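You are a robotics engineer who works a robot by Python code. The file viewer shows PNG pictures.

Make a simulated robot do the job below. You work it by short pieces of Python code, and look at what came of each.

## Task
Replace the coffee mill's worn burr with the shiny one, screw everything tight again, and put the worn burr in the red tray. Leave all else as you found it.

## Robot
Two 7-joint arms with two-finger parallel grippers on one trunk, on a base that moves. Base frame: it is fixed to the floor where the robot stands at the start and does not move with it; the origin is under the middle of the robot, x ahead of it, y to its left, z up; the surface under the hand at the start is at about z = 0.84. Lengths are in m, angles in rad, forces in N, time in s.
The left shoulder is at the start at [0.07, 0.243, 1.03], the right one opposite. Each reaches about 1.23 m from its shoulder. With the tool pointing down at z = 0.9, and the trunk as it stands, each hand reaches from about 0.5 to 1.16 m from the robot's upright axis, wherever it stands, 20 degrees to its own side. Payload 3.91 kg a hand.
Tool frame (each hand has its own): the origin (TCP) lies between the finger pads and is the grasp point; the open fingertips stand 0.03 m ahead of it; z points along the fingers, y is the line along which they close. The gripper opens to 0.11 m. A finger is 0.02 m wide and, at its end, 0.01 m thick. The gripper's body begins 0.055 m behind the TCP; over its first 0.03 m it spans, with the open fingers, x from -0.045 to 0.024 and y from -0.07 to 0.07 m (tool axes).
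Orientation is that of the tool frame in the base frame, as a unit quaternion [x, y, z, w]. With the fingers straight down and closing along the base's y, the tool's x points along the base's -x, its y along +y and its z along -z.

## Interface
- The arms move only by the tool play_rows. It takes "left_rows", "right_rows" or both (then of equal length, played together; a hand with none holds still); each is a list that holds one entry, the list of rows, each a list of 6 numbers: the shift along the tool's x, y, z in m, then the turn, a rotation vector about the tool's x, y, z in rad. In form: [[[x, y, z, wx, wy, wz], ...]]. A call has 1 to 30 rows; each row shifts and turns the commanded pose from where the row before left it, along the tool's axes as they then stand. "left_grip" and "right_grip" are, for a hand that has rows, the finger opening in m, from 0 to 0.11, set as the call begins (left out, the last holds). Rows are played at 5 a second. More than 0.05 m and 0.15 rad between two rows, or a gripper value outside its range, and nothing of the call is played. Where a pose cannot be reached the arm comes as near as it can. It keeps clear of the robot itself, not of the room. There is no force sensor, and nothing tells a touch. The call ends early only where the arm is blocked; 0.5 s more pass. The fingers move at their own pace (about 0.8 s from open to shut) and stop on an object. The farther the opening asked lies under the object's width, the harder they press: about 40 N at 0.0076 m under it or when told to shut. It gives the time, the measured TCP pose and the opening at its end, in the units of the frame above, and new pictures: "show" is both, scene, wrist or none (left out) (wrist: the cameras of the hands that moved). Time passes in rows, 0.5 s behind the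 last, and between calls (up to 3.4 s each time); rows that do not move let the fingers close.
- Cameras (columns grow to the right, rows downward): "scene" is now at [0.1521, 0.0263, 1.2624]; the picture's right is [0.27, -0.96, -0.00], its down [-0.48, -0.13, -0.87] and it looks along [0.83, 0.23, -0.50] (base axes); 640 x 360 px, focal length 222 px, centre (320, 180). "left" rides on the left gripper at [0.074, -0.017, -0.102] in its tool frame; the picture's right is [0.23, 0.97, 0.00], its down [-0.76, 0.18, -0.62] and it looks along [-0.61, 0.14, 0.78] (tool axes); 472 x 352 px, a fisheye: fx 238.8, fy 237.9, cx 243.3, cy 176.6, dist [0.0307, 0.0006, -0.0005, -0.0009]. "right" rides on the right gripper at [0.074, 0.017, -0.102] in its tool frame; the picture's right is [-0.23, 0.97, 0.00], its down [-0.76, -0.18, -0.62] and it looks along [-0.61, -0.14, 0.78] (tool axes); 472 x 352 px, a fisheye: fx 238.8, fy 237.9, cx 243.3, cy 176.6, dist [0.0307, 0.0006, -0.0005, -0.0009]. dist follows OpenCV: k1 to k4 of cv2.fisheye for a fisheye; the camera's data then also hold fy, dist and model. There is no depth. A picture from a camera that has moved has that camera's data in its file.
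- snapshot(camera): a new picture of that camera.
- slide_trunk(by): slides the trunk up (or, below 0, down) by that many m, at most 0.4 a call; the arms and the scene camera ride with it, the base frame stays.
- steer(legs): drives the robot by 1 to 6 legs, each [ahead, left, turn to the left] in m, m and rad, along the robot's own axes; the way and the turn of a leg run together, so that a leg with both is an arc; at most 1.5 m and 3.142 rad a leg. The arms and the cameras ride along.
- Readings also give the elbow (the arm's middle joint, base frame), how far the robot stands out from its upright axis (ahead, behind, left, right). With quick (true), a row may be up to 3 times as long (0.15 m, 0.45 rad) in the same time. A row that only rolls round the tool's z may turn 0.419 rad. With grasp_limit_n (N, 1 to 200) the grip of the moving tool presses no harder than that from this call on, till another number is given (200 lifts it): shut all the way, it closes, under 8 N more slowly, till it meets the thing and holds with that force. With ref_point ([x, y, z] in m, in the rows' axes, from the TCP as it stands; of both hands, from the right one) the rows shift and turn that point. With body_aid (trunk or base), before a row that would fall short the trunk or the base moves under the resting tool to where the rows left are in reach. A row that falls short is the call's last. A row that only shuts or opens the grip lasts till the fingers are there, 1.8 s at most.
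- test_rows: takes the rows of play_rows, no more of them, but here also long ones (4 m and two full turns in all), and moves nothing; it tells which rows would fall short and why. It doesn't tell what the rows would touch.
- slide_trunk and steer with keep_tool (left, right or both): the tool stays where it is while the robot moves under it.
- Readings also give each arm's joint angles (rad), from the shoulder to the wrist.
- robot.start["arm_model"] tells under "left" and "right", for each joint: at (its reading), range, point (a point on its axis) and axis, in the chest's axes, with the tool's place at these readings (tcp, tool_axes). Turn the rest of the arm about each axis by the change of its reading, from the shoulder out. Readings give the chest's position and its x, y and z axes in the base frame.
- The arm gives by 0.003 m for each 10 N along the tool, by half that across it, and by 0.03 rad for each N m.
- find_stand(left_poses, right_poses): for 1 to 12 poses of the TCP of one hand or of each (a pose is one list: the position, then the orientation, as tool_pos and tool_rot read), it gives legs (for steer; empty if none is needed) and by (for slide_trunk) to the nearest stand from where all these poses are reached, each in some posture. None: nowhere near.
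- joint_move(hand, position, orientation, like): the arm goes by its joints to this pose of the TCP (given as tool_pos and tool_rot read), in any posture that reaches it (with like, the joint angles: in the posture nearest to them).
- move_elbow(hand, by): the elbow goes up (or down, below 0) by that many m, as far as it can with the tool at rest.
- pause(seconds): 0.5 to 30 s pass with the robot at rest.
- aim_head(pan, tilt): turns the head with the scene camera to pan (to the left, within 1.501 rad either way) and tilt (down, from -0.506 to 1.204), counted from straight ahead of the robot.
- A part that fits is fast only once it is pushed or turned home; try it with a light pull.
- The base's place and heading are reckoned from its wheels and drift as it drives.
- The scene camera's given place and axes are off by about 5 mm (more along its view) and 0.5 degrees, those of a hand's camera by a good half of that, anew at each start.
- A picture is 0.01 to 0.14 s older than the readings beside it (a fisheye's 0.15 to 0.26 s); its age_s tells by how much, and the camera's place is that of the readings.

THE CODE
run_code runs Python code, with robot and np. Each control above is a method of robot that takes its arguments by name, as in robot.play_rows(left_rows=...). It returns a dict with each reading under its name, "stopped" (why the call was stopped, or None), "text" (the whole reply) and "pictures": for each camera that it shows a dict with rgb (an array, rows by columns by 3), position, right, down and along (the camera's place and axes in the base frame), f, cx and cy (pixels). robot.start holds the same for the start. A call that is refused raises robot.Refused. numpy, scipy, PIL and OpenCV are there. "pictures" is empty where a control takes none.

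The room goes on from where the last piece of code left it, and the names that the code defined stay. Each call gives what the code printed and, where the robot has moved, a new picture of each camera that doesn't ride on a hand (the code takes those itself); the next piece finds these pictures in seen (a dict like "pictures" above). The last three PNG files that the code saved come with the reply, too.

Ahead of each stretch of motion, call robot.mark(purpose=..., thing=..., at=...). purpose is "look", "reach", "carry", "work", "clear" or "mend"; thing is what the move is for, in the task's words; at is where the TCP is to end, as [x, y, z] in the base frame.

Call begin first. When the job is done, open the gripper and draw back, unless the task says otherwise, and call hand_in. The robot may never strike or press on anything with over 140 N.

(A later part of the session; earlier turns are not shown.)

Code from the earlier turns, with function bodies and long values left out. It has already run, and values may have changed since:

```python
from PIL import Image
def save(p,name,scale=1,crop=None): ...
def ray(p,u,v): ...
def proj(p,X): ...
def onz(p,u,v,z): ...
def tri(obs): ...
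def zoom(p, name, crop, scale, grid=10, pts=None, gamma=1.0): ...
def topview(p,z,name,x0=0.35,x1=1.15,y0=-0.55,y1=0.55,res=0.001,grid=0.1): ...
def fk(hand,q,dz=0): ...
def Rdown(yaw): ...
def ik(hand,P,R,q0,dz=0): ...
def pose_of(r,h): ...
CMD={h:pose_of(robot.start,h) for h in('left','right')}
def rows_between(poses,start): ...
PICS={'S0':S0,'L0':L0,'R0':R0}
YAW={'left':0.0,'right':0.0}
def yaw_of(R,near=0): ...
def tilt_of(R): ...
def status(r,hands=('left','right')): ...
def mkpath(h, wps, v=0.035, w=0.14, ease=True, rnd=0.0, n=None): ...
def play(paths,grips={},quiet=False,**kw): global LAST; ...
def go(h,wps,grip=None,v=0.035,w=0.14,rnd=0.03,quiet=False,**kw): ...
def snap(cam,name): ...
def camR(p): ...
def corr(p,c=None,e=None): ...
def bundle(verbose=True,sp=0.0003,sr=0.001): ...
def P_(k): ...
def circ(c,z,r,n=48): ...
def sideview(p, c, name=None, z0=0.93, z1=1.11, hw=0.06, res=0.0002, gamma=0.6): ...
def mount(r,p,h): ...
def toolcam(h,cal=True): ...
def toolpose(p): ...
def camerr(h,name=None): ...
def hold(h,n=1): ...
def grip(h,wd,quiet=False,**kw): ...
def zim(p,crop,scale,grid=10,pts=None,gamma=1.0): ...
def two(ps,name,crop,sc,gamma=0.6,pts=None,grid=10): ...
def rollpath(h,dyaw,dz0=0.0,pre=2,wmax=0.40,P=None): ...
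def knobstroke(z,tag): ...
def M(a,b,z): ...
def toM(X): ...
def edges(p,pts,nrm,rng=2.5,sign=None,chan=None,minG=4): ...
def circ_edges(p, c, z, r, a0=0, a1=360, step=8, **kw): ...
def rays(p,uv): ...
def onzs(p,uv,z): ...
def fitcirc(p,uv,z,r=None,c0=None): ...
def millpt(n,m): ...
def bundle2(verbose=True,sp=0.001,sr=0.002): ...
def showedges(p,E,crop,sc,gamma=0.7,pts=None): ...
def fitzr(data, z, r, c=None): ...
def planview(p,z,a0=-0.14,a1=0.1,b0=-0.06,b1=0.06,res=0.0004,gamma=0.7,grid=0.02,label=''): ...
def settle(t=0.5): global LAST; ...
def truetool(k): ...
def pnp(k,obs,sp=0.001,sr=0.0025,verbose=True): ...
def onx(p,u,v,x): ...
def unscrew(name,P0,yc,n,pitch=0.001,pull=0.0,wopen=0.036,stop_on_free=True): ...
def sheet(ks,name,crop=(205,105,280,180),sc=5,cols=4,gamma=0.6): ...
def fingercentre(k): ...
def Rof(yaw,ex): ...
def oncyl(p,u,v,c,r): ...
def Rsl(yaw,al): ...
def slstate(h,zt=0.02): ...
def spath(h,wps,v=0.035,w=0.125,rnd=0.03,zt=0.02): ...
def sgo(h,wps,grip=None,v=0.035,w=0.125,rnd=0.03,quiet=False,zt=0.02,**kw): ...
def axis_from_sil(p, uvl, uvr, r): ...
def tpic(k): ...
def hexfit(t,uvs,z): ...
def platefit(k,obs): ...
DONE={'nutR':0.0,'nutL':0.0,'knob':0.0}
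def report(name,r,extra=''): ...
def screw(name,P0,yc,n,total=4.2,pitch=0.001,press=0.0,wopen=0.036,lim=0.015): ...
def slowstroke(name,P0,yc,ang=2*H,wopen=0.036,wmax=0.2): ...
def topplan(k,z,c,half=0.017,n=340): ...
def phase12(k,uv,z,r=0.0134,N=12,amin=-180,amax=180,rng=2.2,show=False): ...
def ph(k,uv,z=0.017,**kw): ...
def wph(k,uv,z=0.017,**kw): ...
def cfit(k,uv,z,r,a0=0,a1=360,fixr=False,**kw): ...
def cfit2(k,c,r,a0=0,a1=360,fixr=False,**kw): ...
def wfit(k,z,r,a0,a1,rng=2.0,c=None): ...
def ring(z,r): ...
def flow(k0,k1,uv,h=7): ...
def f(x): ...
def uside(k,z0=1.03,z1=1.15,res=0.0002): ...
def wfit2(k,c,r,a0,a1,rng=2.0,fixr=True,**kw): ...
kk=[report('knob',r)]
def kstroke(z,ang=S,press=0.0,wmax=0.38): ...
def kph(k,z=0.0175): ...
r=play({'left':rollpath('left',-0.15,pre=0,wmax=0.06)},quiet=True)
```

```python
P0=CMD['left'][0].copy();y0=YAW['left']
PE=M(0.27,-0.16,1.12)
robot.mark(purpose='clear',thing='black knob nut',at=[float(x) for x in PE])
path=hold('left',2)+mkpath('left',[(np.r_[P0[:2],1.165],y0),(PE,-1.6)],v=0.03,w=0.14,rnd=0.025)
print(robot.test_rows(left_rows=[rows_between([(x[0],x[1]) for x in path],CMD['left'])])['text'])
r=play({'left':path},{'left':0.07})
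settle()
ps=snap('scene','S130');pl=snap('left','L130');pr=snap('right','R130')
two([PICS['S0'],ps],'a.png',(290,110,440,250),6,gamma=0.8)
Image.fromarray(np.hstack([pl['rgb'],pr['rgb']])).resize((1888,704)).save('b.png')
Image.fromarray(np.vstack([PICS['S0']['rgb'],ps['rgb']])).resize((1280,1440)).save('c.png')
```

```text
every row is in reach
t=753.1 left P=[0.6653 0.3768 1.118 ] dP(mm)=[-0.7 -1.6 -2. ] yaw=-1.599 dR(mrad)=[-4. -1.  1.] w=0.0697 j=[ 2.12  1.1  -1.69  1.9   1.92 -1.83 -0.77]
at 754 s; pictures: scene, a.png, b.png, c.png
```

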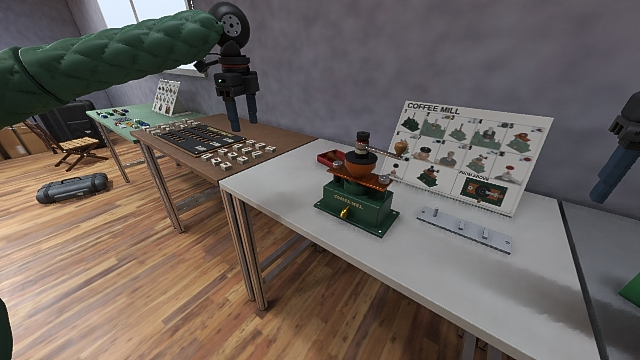

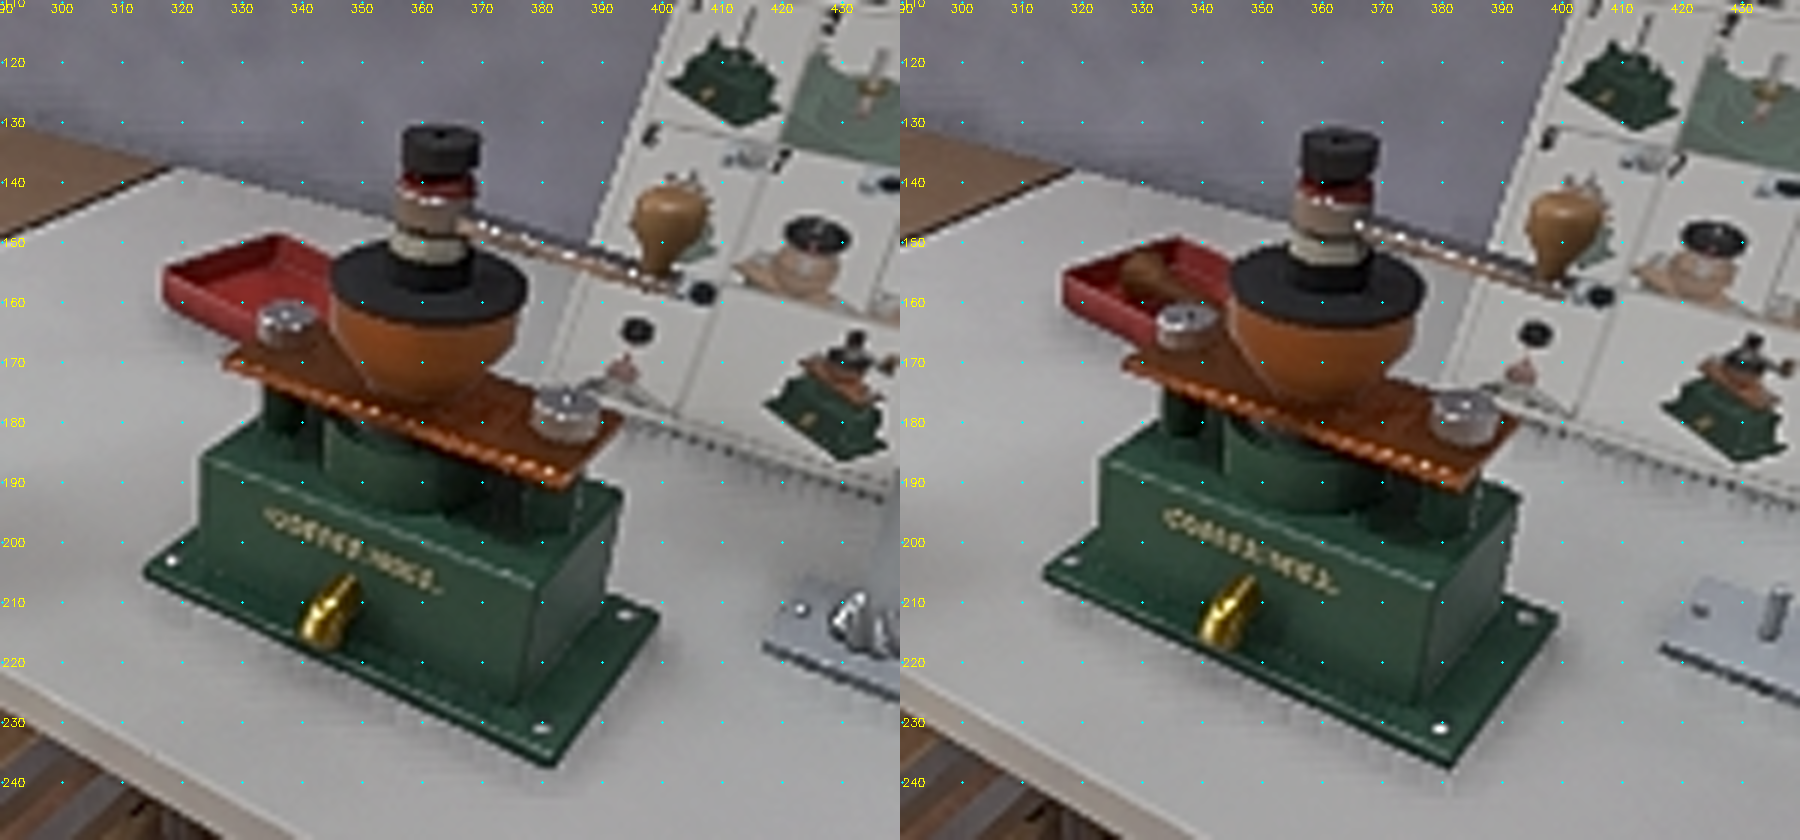

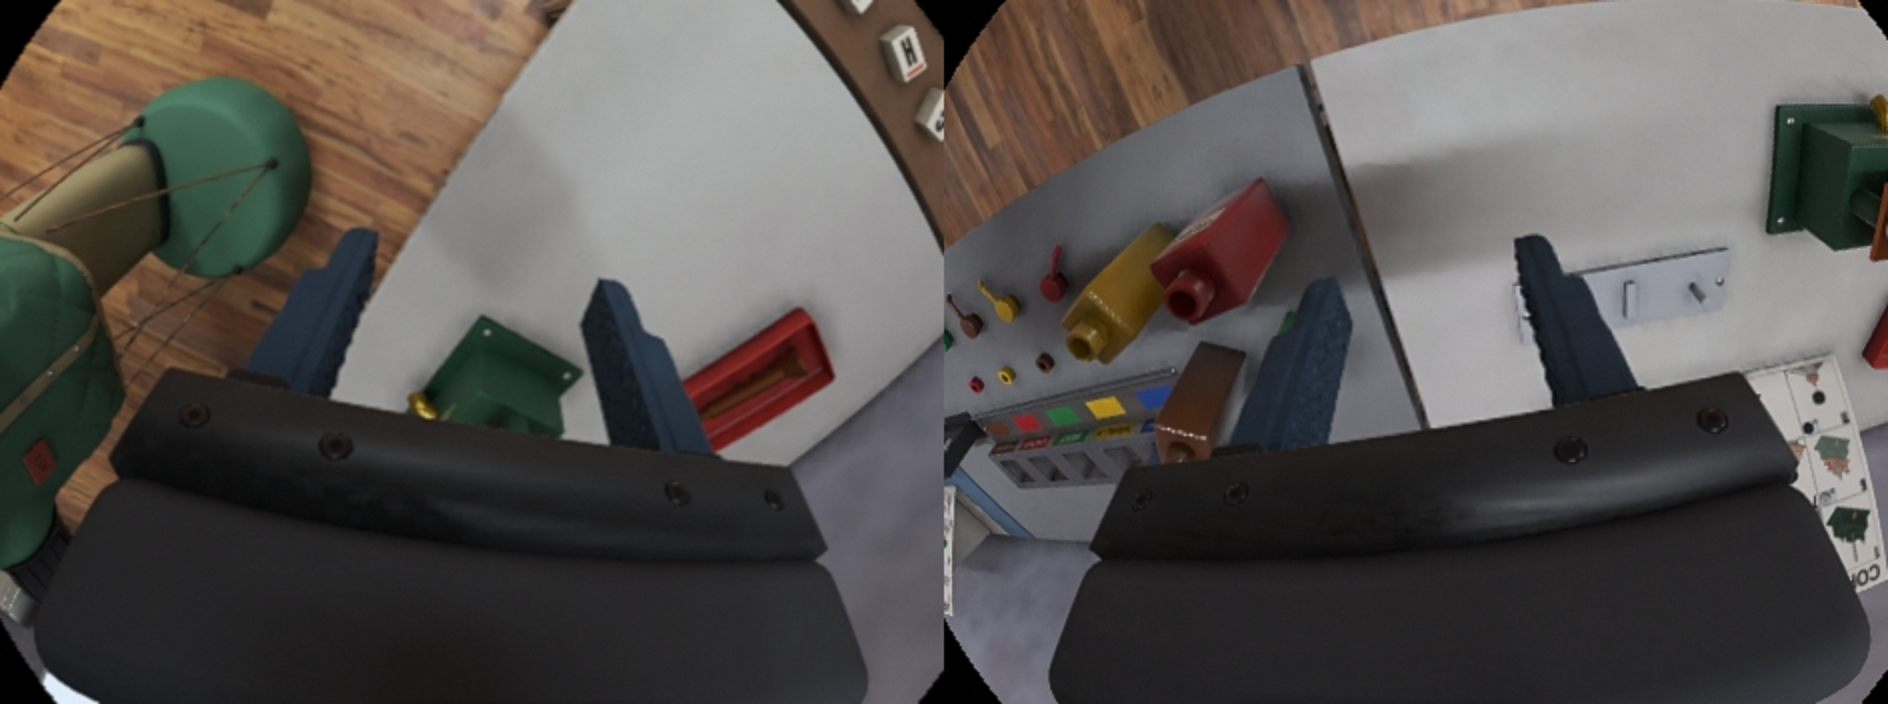

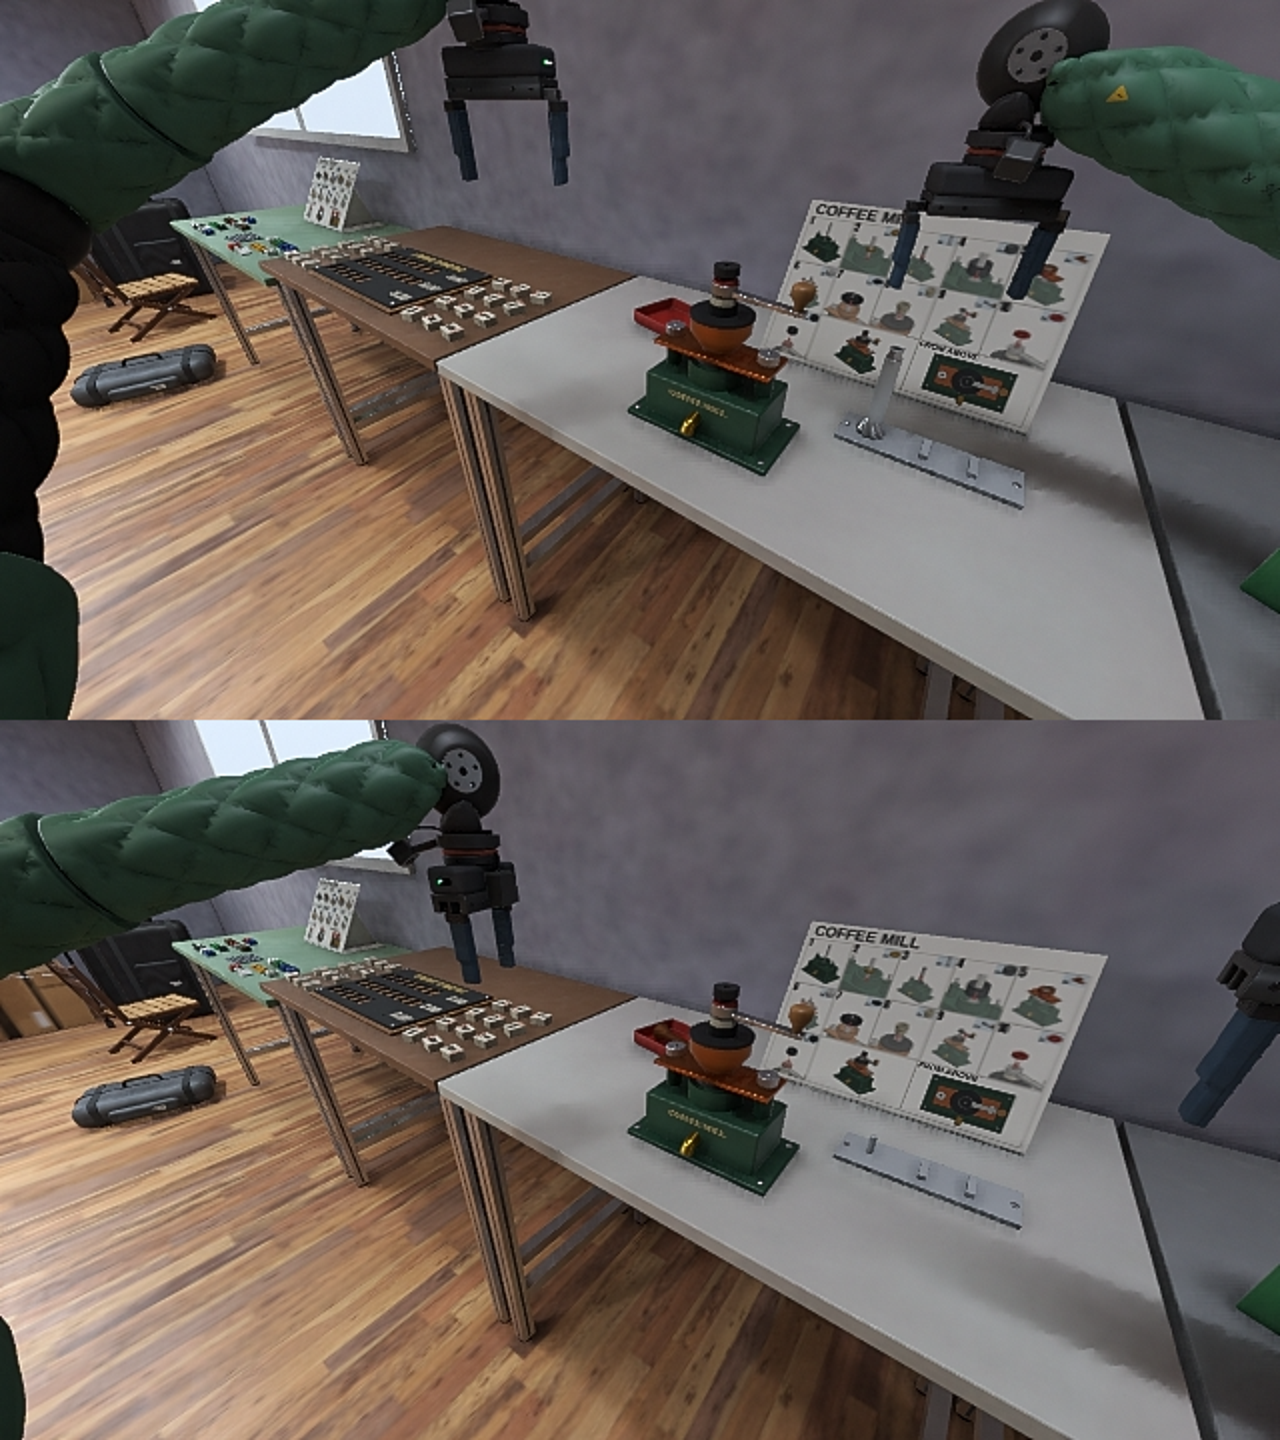

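Request:
hand_in()

```text
Handed in.
```

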